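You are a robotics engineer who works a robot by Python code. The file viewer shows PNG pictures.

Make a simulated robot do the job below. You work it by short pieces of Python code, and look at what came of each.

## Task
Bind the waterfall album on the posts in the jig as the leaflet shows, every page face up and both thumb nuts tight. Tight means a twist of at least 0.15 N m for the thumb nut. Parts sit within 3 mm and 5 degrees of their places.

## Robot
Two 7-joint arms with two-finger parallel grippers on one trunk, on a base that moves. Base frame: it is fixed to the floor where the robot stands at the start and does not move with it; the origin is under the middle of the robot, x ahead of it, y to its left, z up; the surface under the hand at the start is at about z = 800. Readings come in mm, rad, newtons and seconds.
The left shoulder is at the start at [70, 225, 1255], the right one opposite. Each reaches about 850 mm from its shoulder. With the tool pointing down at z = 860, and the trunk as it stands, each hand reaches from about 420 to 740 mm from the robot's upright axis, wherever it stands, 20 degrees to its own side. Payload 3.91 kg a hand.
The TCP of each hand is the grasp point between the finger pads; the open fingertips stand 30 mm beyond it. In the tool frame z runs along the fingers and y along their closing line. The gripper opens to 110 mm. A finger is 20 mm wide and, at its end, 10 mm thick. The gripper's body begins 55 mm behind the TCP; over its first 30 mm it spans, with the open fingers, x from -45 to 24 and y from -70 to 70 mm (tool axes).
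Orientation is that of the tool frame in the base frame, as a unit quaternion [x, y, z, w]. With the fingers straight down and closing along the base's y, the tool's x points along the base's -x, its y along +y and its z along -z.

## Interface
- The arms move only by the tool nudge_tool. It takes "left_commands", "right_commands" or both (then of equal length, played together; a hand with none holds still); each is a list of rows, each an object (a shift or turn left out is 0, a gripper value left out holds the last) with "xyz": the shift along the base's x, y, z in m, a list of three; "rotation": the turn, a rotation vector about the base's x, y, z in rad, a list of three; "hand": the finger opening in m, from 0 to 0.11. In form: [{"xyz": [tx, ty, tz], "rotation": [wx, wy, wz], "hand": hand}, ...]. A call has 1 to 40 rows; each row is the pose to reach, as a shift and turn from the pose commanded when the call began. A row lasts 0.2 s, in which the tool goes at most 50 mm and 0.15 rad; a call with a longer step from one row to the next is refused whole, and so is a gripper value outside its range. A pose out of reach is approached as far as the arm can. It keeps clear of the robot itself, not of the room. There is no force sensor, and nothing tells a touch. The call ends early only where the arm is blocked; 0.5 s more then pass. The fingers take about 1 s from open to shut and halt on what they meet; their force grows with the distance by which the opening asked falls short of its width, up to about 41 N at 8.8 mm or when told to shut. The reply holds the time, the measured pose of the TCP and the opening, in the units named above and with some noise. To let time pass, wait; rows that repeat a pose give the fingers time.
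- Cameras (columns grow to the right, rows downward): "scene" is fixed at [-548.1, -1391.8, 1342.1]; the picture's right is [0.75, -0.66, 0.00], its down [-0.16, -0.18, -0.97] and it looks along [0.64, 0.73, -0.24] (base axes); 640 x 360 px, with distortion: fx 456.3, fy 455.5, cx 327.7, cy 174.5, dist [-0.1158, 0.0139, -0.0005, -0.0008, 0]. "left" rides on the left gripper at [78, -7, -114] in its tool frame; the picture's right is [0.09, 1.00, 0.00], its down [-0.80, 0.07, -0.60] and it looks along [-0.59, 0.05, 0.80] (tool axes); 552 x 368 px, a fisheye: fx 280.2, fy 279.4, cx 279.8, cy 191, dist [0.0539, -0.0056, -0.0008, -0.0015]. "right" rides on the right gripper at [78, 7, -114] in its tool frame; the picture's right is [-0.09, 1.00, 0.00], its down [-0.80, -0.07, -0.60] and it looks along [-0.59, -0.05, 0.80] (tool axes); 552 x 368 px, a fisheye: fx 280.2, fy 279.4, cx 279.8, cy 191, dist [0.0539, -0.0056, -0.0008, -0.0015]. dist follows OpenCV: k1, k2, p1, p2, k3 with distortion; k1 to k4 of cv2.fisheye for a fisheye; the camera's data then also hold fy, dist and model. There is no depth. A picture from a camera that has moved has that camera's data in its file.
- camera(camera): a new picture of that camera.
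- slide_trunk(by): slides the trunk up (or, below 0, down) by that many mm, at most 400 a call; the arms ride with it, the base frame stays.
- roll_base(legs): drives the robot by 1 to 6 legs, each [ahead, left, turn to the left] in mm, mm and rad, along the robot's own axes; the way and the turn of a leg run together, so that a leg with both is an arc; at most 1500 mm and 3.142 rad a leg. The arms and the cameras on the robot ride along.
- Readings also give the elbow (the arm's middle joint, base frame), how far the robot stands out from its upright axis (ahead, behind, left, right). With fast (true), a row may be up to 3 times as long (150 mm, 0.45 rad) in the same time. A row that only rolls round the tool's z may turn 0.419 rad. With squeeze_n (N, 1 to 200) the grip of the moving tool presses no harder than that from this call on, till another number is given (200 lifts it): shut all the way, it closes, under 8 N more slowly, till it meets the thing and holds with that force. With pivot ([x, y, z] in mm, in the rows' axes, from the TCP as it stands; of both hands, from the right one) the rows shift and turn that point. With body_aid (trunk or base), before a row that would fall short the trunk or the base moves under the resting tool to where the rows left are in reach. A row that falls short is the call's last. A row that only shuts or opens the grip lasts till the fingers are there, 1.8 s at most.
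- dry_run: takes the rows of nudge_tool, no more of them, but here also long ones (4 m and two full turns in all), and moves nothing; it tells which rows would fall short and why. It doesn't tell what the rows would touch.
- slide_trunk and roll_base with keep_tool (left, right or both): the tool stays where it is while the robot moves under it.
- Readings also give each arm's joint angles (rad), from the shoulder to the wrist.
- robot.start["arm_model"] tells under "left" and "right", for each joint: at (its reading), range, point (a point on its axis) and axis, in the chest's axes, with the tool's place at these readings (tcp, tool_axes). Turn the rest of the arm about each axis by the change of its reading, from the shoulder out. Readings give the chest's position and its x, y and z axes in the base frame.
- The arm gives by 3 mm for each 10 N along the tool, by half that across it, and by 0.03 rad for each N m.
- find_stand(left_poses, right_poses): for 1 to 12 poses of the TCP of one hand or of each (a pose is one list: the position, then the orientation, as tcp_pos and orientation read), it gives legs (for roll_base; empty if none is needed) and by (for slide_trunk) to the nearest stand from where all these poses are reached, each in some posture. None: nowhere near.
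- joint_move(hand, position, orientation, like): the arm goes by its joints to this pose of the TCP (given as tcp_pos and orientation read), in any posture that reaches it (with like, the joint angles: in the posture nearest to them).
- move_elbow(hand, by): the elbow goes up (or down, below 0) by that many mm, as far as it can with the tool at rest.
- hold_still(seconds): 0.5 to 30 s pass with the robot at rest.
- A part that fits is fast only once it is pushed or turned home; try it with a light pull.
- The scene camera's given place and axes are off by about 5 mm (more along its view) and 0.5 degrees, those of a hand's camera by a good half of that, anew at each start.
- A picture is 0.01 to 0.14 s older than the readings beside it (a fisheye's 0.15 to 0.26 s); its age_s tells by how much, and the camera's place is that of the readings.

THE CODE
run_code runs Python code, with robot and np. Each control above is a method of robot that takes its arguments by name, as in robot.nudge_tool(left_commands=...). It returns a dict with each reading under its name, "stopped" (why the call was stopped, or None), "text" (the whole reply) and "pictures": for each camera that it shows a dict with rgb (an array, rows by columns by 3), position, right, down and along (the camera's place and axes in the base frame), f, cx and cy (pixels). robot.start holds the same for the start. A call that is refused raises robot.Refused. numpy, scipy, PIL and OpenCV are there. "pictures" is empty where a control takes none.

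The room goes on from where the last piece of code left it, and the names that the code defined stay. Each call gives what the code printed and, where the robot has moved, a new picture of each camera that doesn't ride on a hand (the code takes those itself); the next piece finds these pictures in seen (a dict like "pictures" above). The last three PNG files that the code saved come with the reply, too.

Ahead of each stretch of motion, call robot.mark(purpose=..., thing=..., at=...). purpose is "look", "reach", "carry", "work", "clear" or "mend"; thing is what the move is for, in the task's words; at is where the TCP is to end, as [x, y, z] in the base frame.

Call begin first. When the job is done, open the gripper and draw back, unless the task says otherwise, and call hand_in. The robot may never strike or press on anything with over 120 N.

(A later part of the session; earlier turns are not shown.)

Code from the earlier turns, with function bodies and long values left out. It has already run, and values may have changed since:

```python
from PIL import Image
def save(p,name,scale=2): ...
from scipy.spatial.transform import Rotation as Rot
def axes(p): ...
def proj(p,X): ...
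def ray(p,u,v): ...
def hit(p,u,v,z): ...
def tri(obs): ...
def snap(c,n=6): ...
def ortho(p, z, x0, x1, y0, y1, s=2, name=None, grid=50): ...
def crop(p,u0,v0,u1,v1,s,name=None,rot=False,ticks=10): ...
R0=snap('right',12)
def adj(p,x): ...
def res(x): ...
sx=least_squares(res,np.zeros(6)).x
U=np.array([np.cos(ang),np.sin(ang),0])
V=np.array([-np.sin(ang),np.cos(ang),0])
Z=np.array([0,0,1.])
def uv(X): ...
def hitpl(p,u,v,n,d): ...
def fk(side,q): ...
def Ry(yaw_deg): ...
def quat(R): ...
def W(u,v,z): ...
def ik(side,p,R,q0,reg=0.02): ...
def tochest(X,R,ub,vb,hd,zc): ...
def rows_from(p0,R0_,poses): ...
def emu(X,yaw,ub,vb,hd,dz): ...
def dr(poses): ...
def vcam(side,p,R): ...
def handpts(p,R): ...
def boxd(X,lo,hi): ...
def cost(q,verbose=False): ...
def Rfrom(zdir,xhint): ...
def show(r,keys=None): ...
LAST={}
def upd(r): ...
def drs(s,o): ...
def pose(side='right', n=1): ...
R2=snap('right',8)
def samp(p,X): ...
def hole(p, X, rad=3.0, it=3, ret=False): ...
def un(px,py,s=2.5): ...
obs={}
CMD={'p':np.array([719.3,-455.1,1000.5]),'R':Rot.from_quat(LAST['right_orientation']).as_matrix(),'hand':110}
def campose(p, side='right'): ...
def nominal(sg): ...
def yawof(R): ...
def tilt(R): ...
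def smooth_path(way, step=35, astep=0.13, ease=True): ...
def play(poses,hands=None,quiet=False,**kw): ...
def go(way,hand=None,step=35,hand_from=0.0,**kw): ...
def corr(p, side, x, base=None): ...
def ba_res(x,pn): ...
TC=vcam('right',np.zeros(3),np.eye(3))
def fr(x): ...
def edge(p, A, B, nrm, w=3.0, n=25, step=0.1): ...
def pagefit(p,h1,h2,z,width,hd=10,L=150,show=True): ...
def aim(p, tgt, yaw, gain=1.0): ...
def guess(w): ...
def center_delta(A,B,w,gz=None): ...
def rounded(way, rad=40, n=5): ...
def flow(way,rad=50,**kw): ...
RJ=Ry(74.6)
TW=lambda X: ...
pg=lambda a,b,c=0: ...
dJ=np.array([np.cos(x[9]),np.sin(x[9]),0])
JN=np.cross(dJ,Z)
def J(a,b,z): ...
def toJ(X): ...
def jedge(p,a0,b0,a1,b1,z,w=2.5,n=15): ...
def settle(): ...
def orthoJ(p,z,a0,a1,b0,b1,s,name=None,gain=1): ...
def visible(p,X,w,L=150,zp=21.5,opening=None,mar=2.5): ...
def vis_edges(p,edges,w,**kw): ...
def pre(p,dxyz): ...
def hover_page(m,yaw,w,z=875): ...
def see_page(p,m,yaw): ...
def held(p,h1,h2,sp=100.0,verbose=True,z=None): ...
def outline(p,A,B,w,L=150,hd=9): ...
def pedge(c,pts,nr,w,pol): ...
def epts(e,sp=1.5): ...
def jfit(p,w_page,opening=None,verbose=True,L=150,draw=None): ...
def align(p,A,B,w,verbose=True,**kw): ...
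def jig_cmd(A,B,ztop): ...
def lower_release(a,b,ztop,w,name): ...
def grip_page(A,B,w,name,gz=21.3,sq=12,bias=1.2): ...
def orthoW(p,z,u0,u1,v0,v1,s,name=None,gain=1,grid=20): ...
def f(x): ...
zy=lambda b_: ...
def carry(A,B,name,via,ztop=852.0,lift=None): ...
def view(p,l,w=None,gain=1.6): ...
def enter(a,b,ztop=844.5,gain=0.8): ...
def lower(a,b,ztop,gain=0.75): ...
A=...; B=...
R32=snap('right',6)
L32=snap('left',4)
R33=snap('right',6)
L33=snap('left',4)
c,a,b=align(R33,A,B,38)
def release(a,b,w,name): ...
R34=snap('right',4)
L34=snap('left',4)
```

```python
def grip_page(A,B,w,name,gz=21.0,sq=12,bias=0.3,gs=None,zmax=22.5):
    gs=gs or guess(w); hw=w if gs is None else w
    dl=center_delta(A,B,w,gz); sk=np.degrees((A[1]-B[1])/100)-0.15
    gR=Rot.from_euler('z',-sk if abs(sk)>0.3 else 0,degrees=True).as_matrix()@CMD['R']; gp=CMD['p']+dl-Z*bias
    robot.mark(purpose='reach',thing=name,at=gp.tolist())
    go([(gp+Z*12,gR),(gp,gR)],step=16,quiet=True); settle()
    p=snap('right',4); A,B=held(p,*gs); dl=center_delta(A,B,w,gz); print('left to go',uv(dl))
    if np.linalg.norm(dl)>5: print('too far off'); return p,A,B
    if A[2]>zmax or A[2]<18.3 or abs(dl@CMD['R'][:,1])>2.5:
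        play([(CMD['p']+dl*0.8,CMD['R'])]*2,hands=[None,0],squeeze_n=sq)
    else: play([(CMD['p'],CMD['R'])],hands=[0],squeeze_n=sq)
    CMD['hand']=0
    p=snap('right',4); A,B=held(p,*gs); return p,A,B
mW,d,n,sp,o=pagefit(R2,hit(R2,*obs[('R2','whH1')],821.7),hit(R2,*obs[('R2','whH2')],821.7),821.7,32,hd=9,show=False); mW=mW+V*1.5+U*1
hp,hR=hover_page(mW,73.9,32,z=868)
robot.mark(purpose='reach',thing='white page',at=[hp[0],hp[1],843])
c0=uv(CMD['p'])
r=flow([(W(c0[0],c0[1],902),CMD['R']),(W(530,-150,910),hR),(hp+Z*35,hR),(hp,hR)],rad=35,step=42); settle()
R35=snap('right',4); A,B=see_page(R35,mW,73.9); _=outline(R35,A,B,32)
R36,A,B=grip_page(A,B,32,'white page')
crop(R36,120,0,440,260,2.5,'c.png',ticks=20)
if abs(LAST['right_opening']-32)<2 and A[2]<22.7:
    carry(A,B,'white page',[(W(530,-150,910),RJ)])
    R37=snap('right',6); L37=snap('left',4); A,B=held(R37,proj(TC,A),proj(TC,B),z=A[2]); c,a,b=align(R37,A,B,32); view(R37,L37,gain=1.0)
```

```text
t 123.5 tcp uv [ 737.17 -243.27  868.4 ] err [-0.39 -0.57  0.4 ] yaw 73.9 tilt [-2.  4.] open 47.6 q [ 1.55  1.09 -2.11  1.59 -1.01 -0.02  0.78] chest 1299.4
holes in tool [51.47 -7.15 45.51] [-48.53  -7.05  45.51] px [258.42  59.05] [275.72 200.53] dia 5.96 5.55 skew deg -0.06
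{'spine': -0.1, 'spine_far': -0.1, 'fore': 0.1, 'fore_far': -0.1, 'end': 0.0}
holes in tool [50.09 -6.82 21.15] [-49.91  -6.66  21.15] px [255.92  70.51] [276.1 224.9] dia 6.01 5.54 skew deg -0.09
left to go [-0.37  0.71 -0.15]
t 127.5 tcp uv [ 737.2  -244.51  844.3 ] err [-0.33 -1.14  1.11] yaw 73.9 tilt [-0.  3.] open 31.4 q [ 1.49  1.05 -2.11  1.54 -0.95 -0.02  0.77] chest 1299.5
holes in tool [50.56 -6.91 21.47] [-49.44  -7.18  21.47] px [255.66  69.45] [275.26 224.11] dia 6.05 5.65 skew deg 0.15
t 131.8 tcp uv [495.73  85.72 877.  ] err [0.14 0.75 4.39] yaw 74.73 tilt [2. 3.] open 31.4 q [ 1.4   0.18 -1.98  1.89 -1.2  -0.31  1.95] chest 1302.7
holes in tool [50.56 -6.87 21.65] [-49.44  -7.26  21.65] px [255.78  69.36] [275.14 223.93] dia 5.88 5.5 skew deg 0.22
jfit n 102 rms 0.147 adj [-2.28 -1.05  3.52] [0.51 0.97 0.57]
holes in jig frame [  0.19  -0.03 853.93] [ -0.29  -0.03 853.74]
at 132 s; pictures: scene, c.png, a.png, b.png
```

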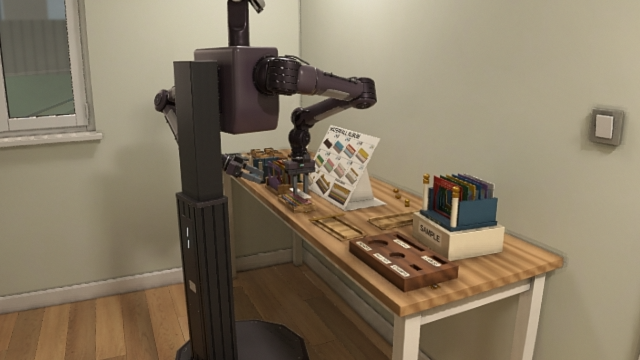

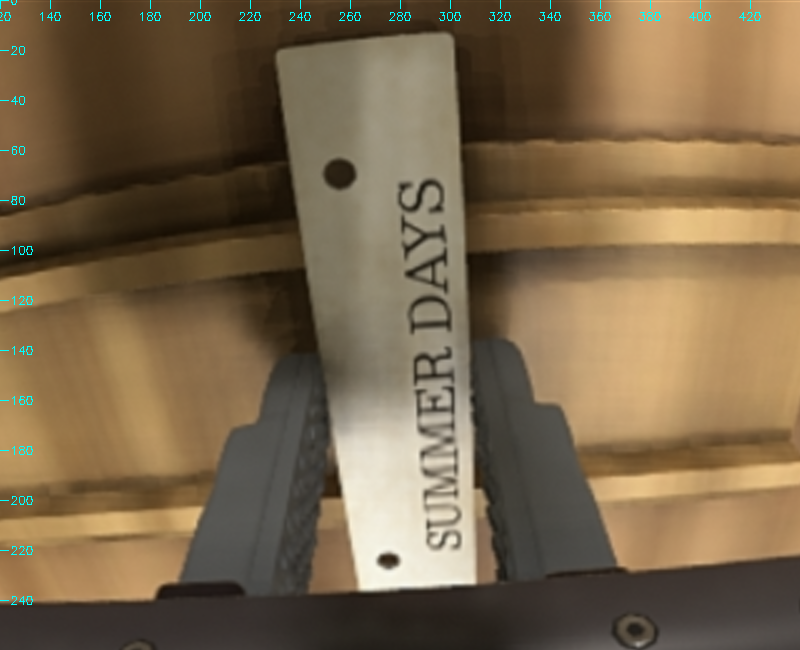

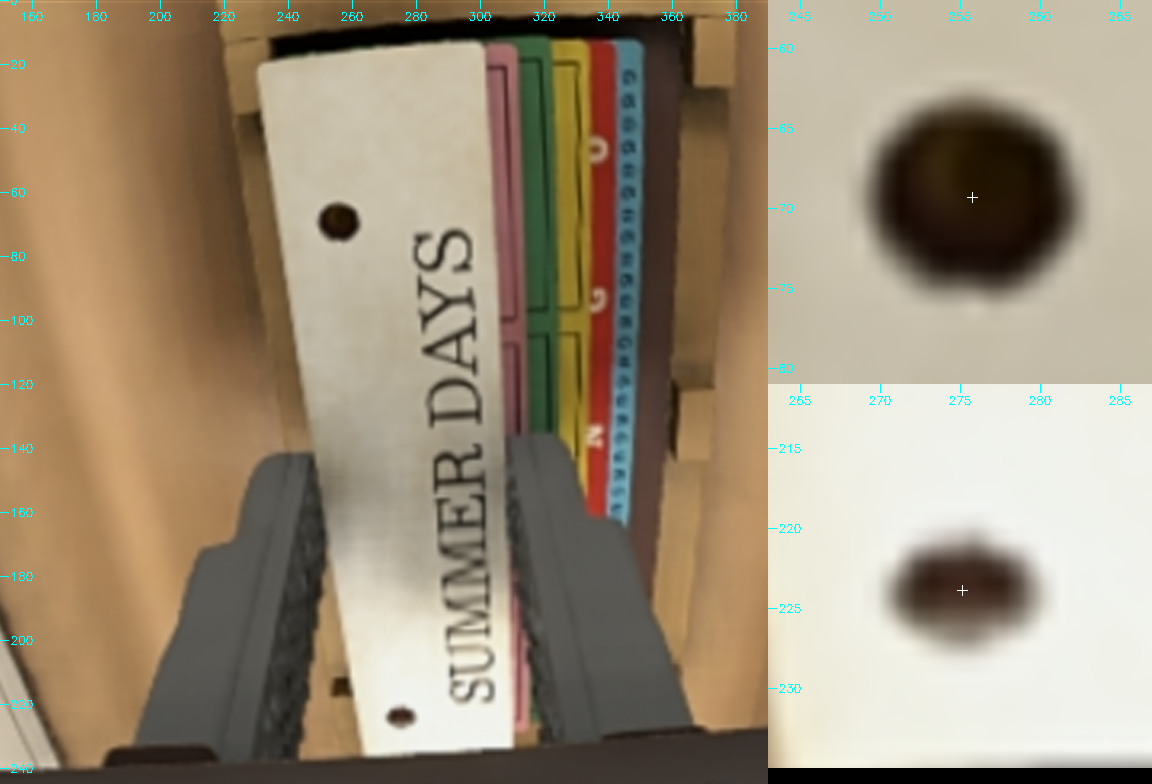

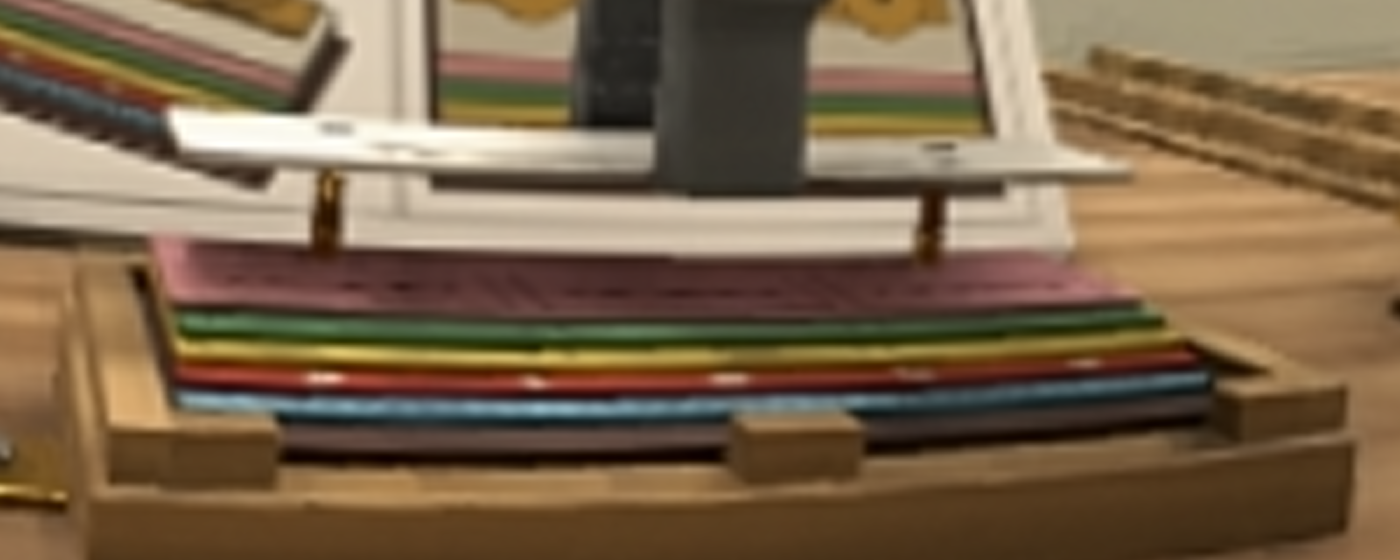

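```python
enter(a,b,845.2,gain=0.5)
R38=snap('right',6); L38=snap('left',4); c,a,b=align(R38,A,B,32); view(R38,L38,gain=1.0)
```

```text
t 133.5 tcp uv [493.68  84.53 865.8 ] err [-1.94 -0.46  1.82] yaw 74.31 tilt [1. 2.] open 31.4 q [ 1.4   0.17 -2.01  1.88 -1.17 -0.31  1.95] chest 1301.2
jfit n 105 rms 0.138 adj [-2.26 -0.97  3.43] [-0.8   0.64 -0.  ]
holes in jig frame [ -0.25  -0.59 844.02] [  0.08  -0.59 843.71]
at 134 s; pictures: scene, a.png, b.png
```

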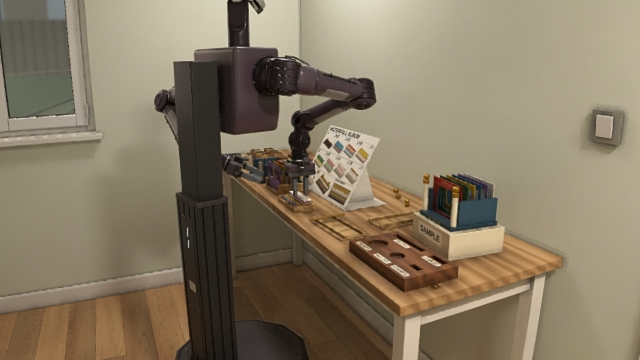

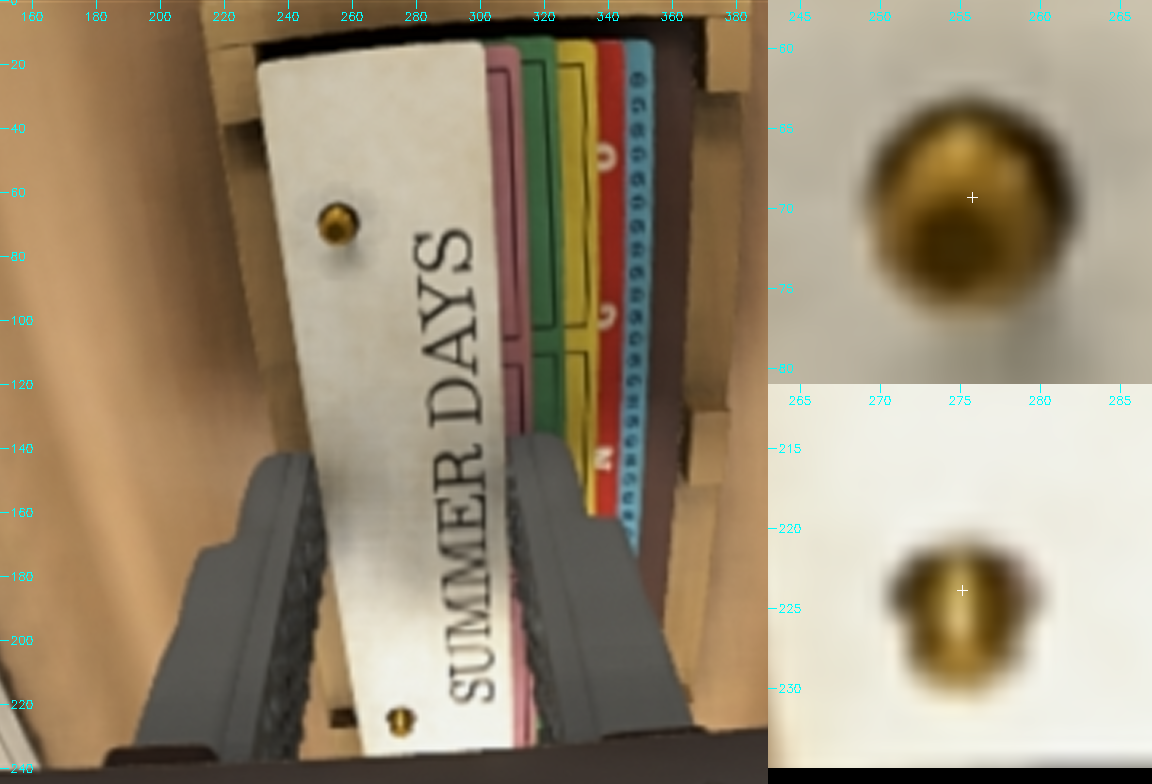

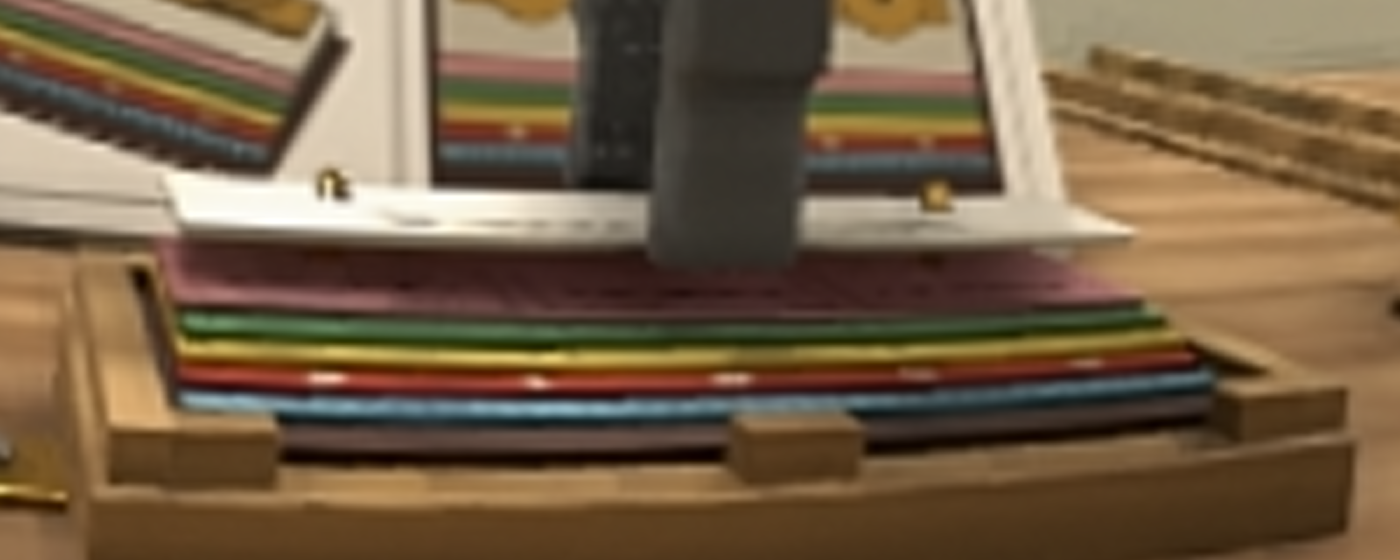

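```python
lower(a,b,838.8,gain=0.5)
R39=snap('right',6); c,a,b=align(R39,A,B,32)
robot.mark(purpose='clear',thing='white page',at=CMD['p'].tolist())
play([(CMD['p'],CMD['R'])],hands=[41]); CMD['hand']=41; settle()
R40=snap('right',4); L40=snap('left',4); view(R40,L40,gain=1.0)
```

```text
t 135.2 tcp uv [494.71  86.06 860.3 ] err [-0.95  0.78  1.39] yaw 74.31 tilt [1. 2.] open 31.4 q [ 1.39  0.17 -2.01  1.87 -1.16 -0.31  1.95] chest 1301.2
jfit n 105 rms 0.132 adj [-2.21 -0.94  3.  ] [-1.12  1.68 -0.2 ]
holes in jig frame [ -0.39  -0.13 840.  ] [ -0.02  -0.14 839.64]
t 136.5 tcp uv [494.31  85.64 860.4 ] err [-1.36  0.35  1.49] yaw 74.31 tilt [ 2. -1.] open 41.2 q [ 1.39  0.17 -2.01  1.87 -1.16 -0.31  1.95] chest 1301.2
at 137 s; pictures: scene, a.png, b.png
```

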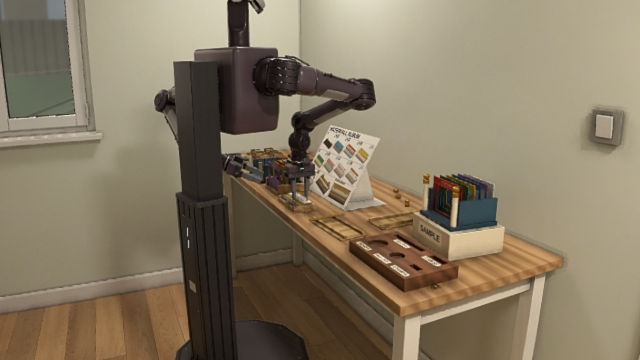

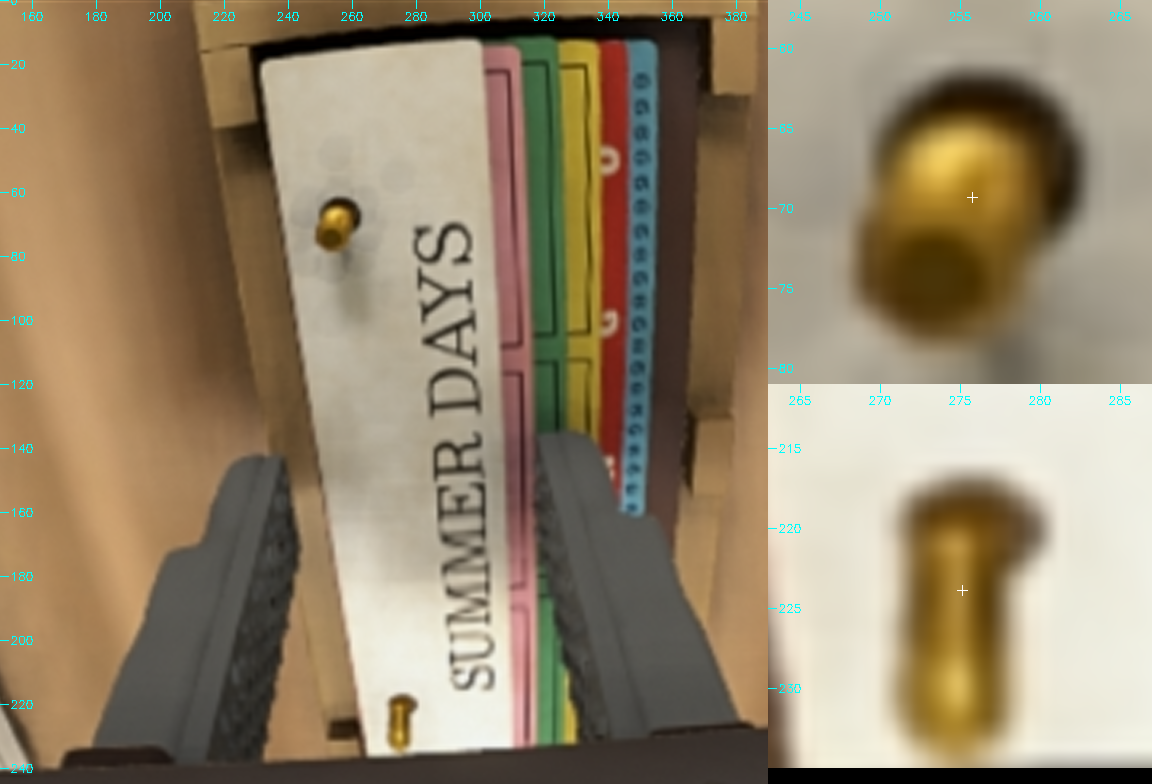

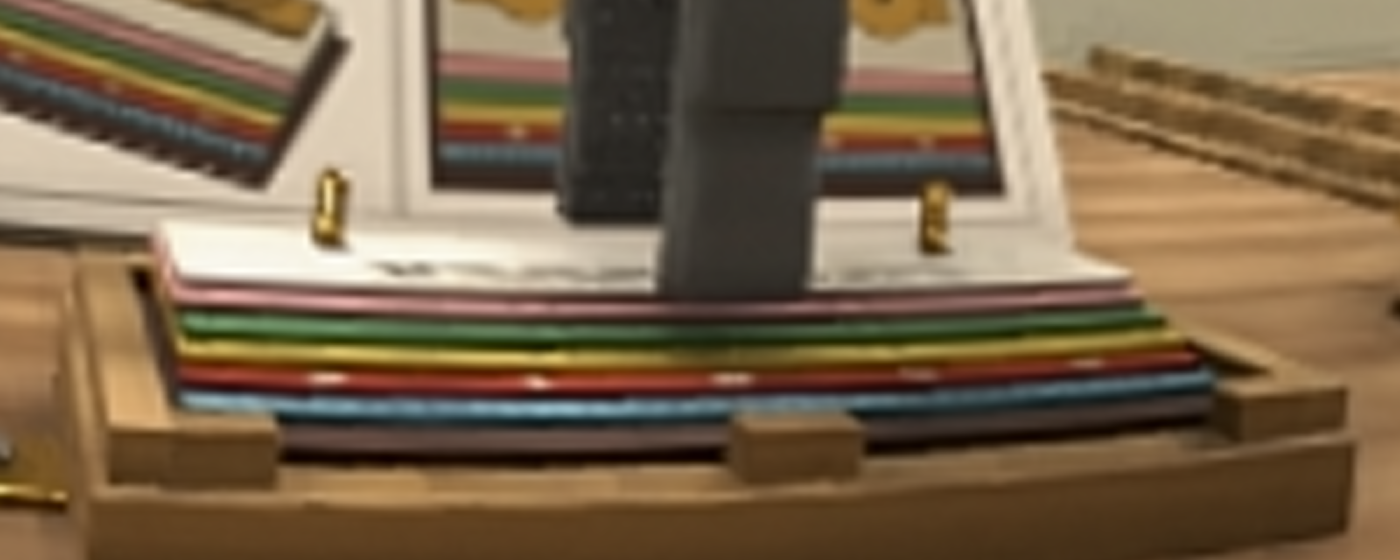

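```python
mBar=np.array([(399.7+497.8)/2,(-252.4-273.7)/2,822.3])+U*1.0+V*1.0
hp,hR=hover_page(mBar,167.7,18,z=868)
c0=uv(CMD['p']); way=[(W(c0[0],c0[1],902),CMD['R']),(hp+Z*36,hR),(hp,hR)]
t=robot.dry_run(right_commands=rows_from(CMD['p'],CMD['R'],way+[(hp-Z*28,hR)]))['text']; print(t)
robot.mark(purpose='reach',thing='brass bar',at=[hp[0],hp[1],843])
r=flow(way,rad=32,hand=32,hand_from=0.35,step=42); settle()
R41=snap('right',6); A,B=see_page(R41,mBar,167.7); _=outline(R41,A,B,16,L=140,hd=8)
crop(R41,150,0,390,245,4,'a.png',ticks=20)
```

```text
every row is in reach
t 142.3 tcp uv [ 501.33 -134.19  870.7 ] err [-1.37 -0.59  2.7 ] yaw 167.83 tilt [-5.  3.] open 35.8 q [ 1.37  1.04 -2.14  2.29 -1.03 -0.55 -0.24] chest 1303.4
holes in tool [54.66  2.13 45.36] [-45.34   2.02  45.36] px [274.63  51.84] [287.86 196.36] dia 6.62 6.32 skew deg 0.06
{'spine': 0.2, 'spine_far': 0.2, 'fore': 0.0, 'fore_far': -0.2, 'end': -0.8}
at 143 s; pictures: scene, a.png
```

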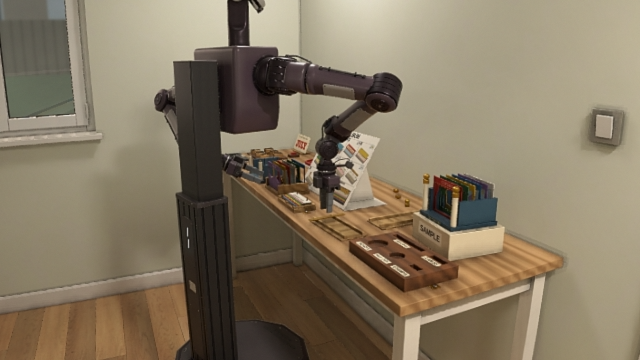

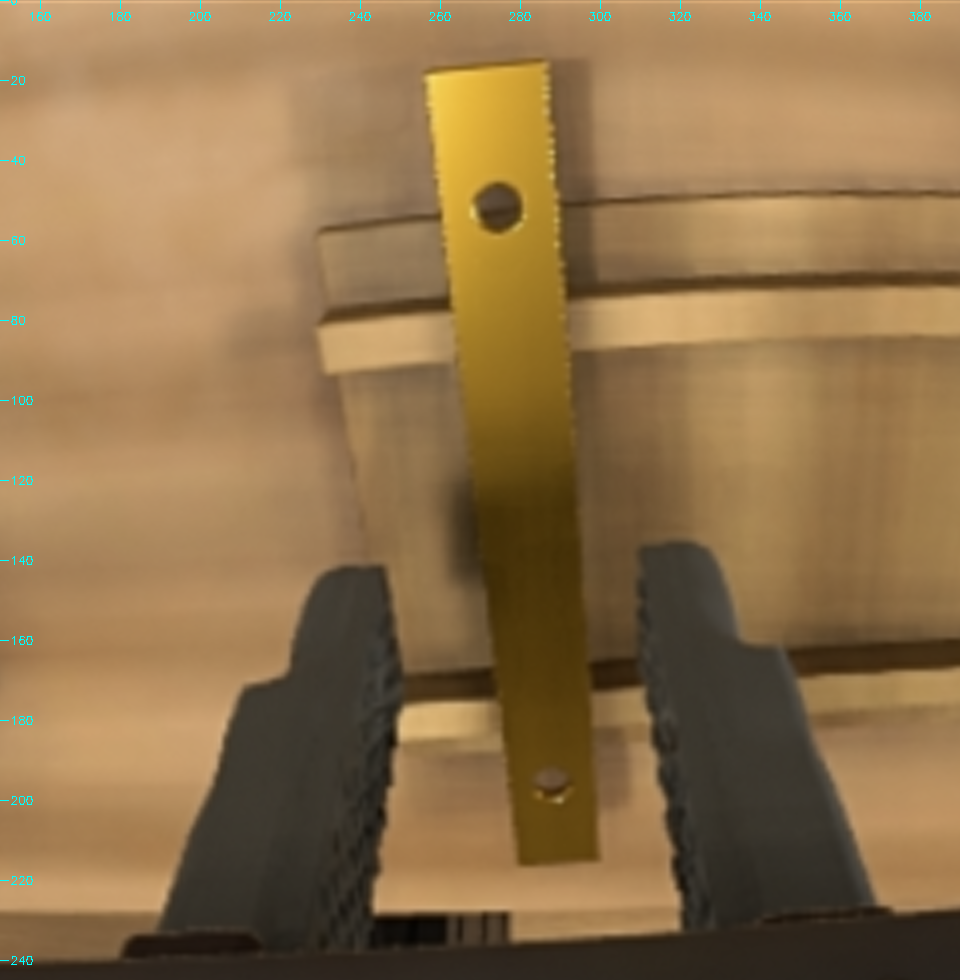

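```python
R42,A,B=grip_page(A,B,18,'brass bar',gz=20.3,sq=14,zmax=21.8)
crop(R42,150,0,390,245,3,'c.png',ticks=20)
if abs(LAST['right_opening']-16)<2 and A[2]<22.3:
    carry(A,B,'brass bar',[],ztop=853)
    R43=snap('right',6); L43=snap('left',4); A2,B2=held(R43,proj(TC,A),proj(TC,B),z=A[2]); _=outline(R43,A,B,16,L=140,hd=8); c,a,b=align(R43,A,B,16,L=140); view(R43,L43,gain=1.3)
```

```text
holes in tool [49.89  1.01 18.8 ] [-50.11   0.71  18.8 ] px [272.24  70.34] [287.26 226.87] dia 6.74 6.34 skew deg 0.17
left to go [-0.85 -1.02  1.5 ]
t 146.6 tcp uv [ 504.67 -133.89  845.  ] err [-2.    1.7   2.36] yaw 167.83 tilt [-4. -1.] open 15.3 q [ 1.31  1.02 -2.15  2.21 -0.95 -0.57 -0.31] chest 1303.4
holes in tool [49.33  0.2  19.3 ] [-50.67  -0.23  19.3 ] px [270.67  71.43] [285.89 227.04] dia 6.86 6.04 skew deg 0.25
t 151.1 tcp uv [501.1   83.57 873.4 ] err [-1.53 -0.18  1.96] yaw 74.63 tilt [2. 6.] open 15.3 q [ 1.4   0.19 -1.98  1.89 -1.19 -0.3   1.94] chest 1301.2
holes in tool [45.35  1.2  22.72] [-54.64  -0.32  22.72] px [273.74  77.65] [286.11 227.74] dia 5.07 5.68 skew deg 0.87
{'spine': -0.2, 'spine_far': 0.2, 'fore': -0.1, 'fore_far': 0.5, 'end': -2.3}
jfit n 139 rms 0.154 adj [-2.05 -1.05  2.69] [-0.3   1.68 -0.41]
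holes in jig frame [ -0.88  -0.62 854.32] [ -0.88  -0.62 854.3 ]
at 152 s; pictures: scene, c.png, a.png, b.png
```

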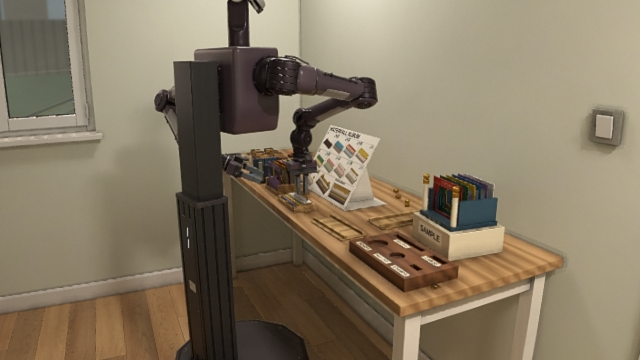

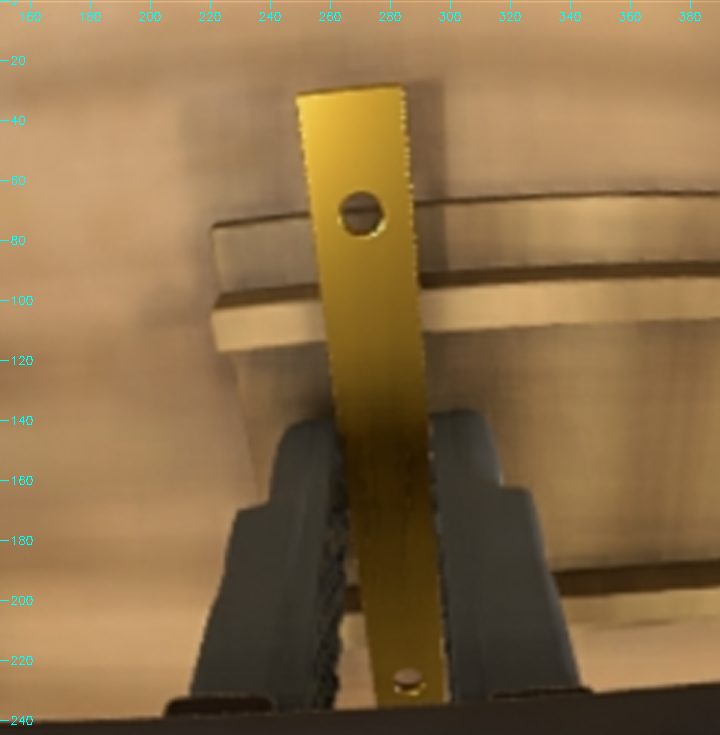

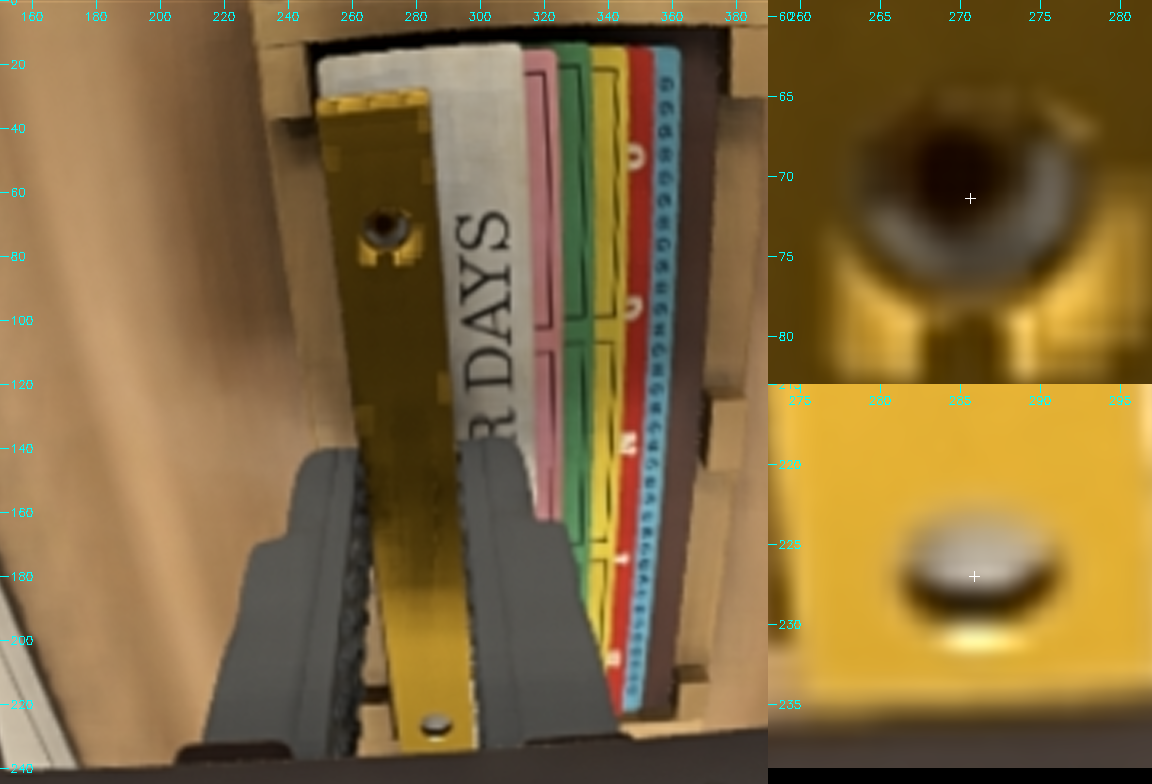

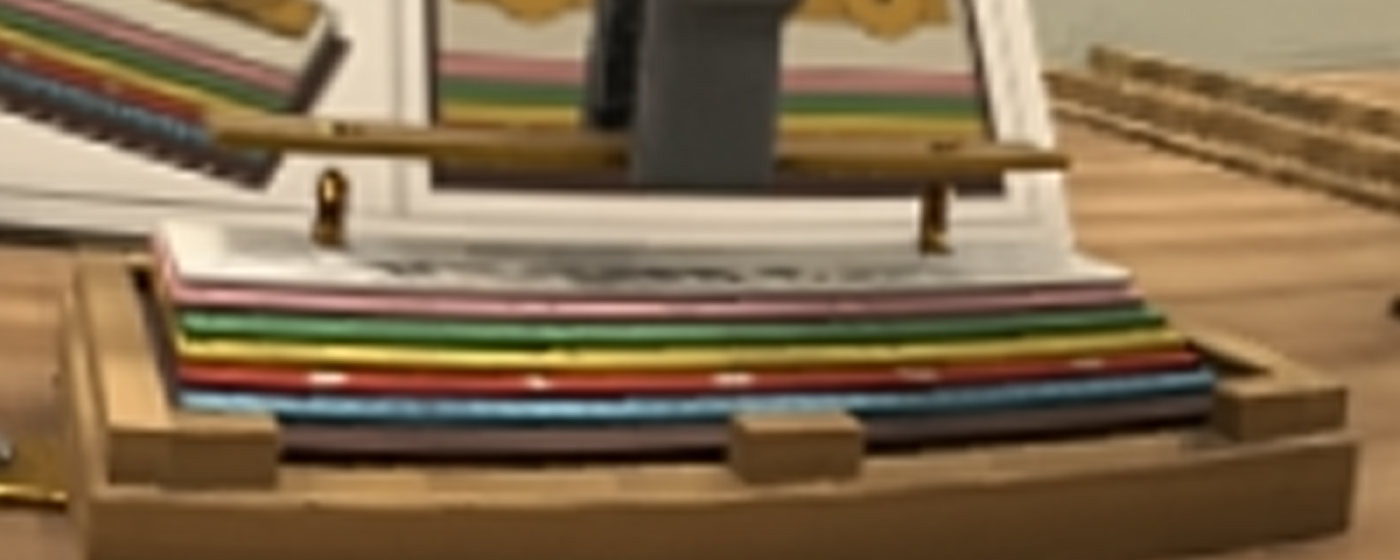

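```python
enter(a,b,843.8,gain=0.65)
R44=snap('right',6); L44=snap('left',4); c,a,b=align(R44,A,B,16,L=140); view(R44,L44,gain=1.3)
```

```text
t 152.7 tcp uv [501.5   83.99 862.8 ] err [-1.7  -0.16  1.87] yaw 74.63 tilt [2. 3.] open 15.3 q [ 1.38  0.18 -2.    1.86 -1.17 -0.32  1.92] chest 1301.2
jfit n 139 rms 0.139 adj [-1.95 -0.94  4.13] [-1.47  1.23  0.37]
holes in jig frame [ -0.86   0.34 843.7 ] [ -0.8    0.34 843.65]
at 153 s; pictures: scene, a.png, b.png
```

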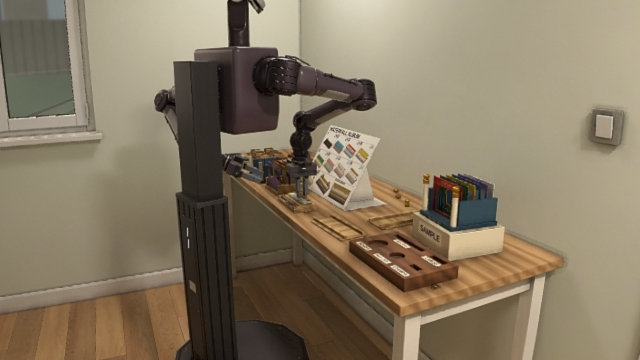

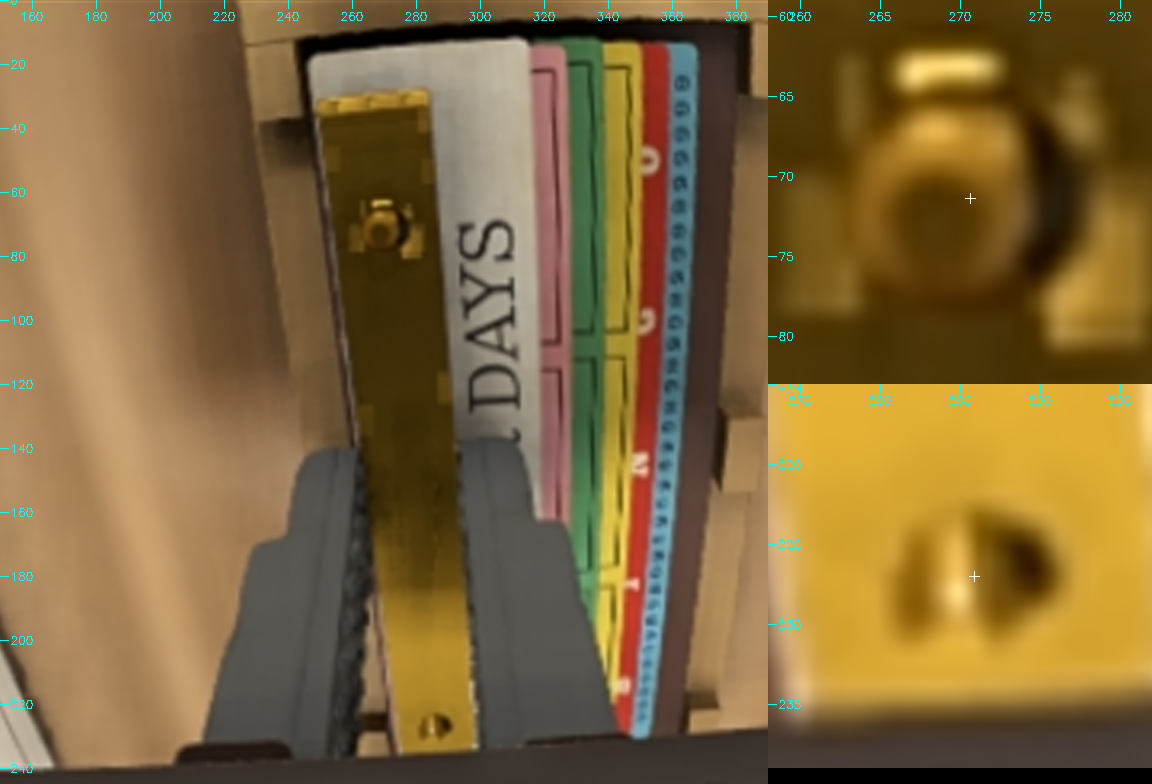

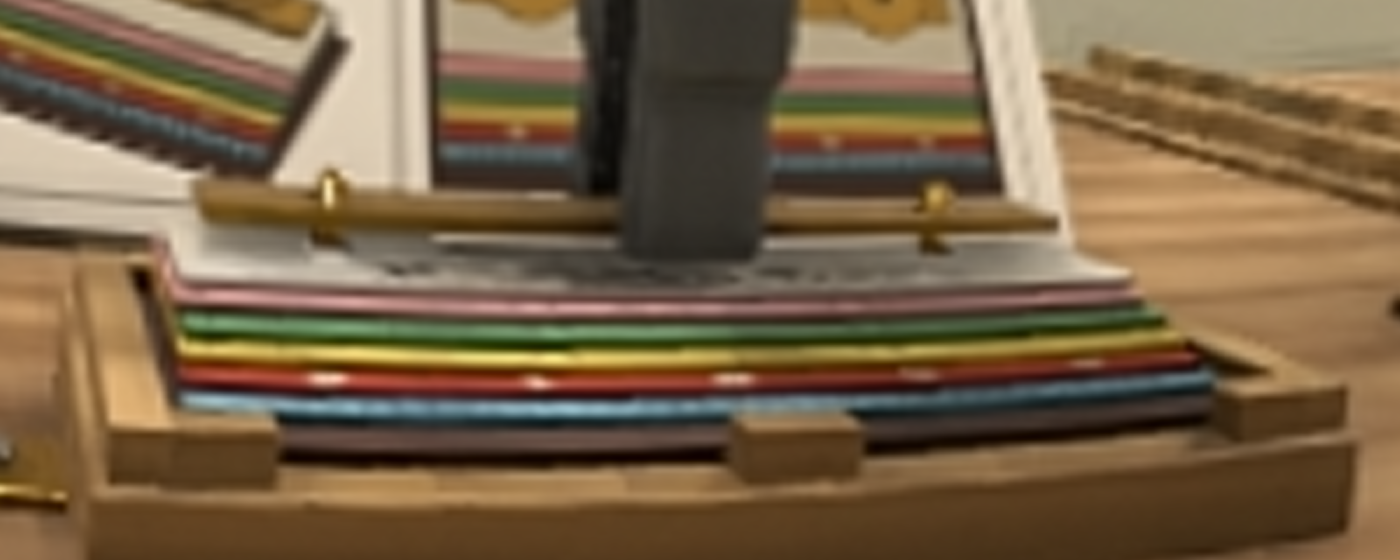

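```python
gp=CMD['p']+0.6*JN-0.15*dJ-0.5*Z
robot.mark(purpose='clear',thing='brass bar',at=gp.tolist())
play([(gp,CMD['R'])]*2,hands=[None,28]); CMD['hand']=28; settle()
R45=snap('right',6); L45=snap('left',10); view(R45,L45,gain=1.3)
Image.fromarray(np.hstack([crop(L45,320,58,348,85,22,ticks=5),crop(L45,233,58,261,85,22,ticks=5)])).save('c.png')
```

```text
t 153.9 tcp uv [503.71  83.88 860.9 ] err [-0.09 -0.12  0.47] yaw 74.63 tilt [1. 2.] open 28.3 q [ 1.38  0.19 -2.    1.85 -1.17 -0.31  1.91] chest 1301.2
at 154 s; pictures: scene, a.png, b.png, c.png
```

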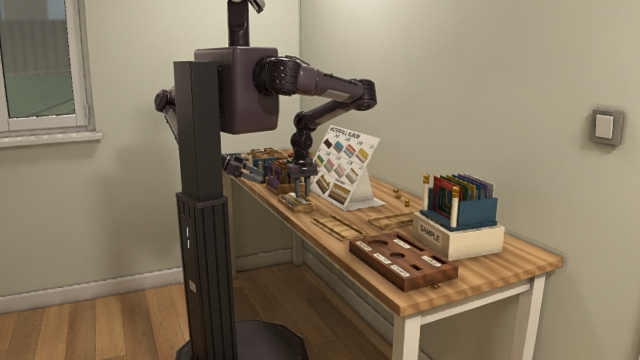

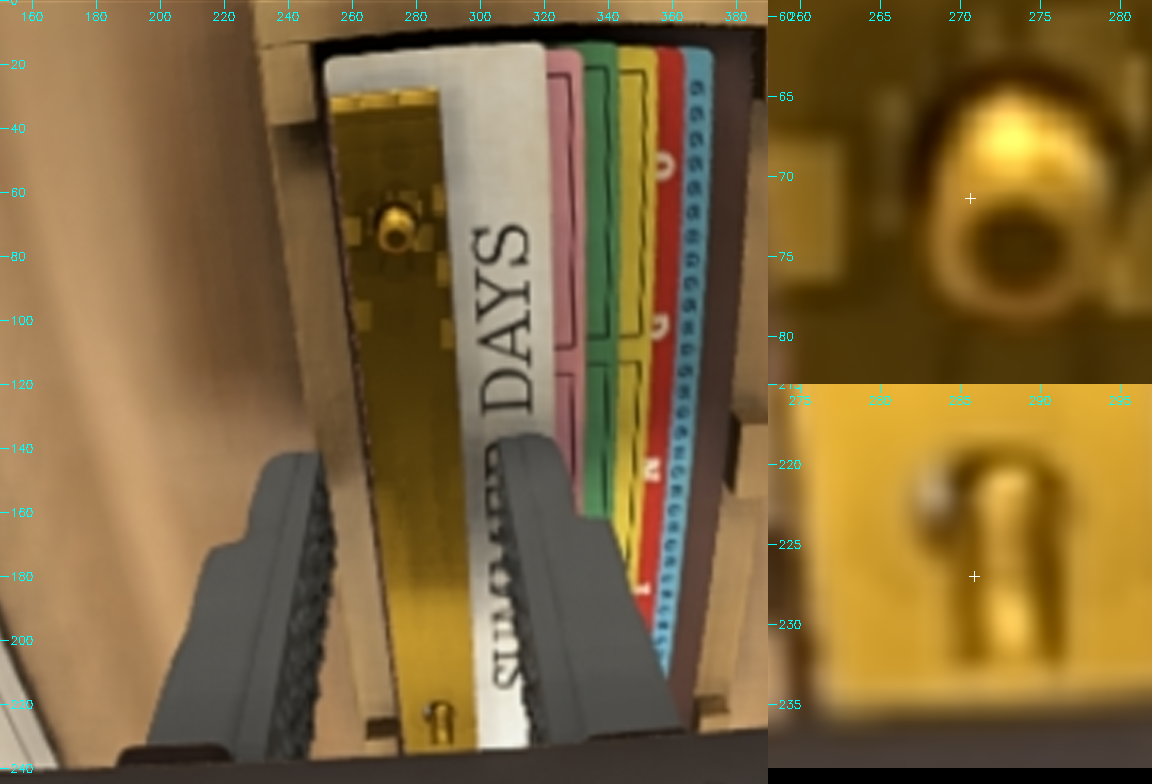

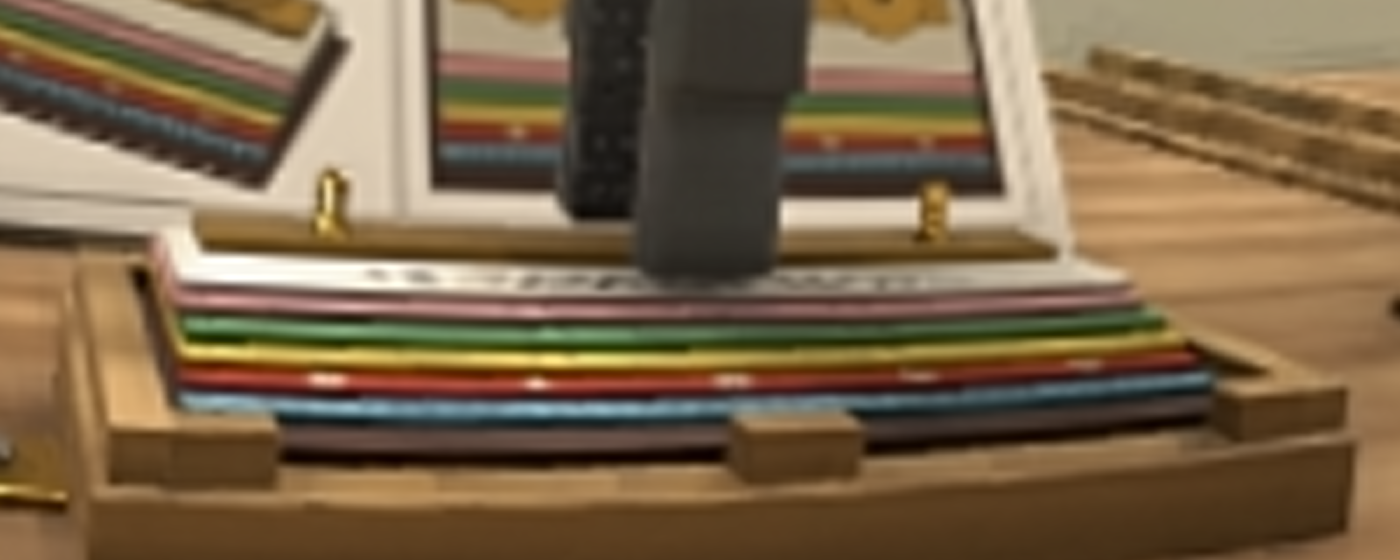

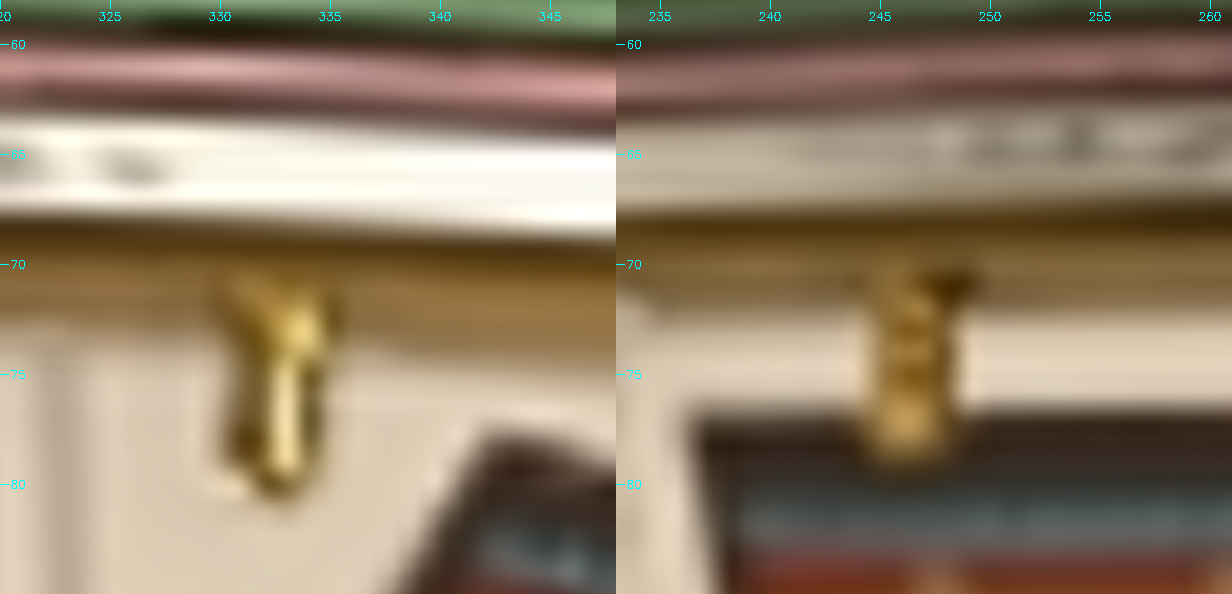

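```python
S1=snap('scene',10); SC1=adj(S1,sx)
a_=crop(S1,320,115,420,215,8,ticks=10); b_=crop(S1,270,215,370,315,8,ticks=10); Image.fromarray(np.hstack([a_,b_])).save('a.png')
a_=crop(S1,580,95,640,155,10,ticks=10); b_=crop(R0,0,320,60,380,10,ticks=10); Image.fromarray(np.hstack([a_,b_])).save('b.png')
crop(L45,225,140,470,240,6,'c.png',ticks=10)
```

```text
at 154 s; pictures: a.png, b.png, c.png
```

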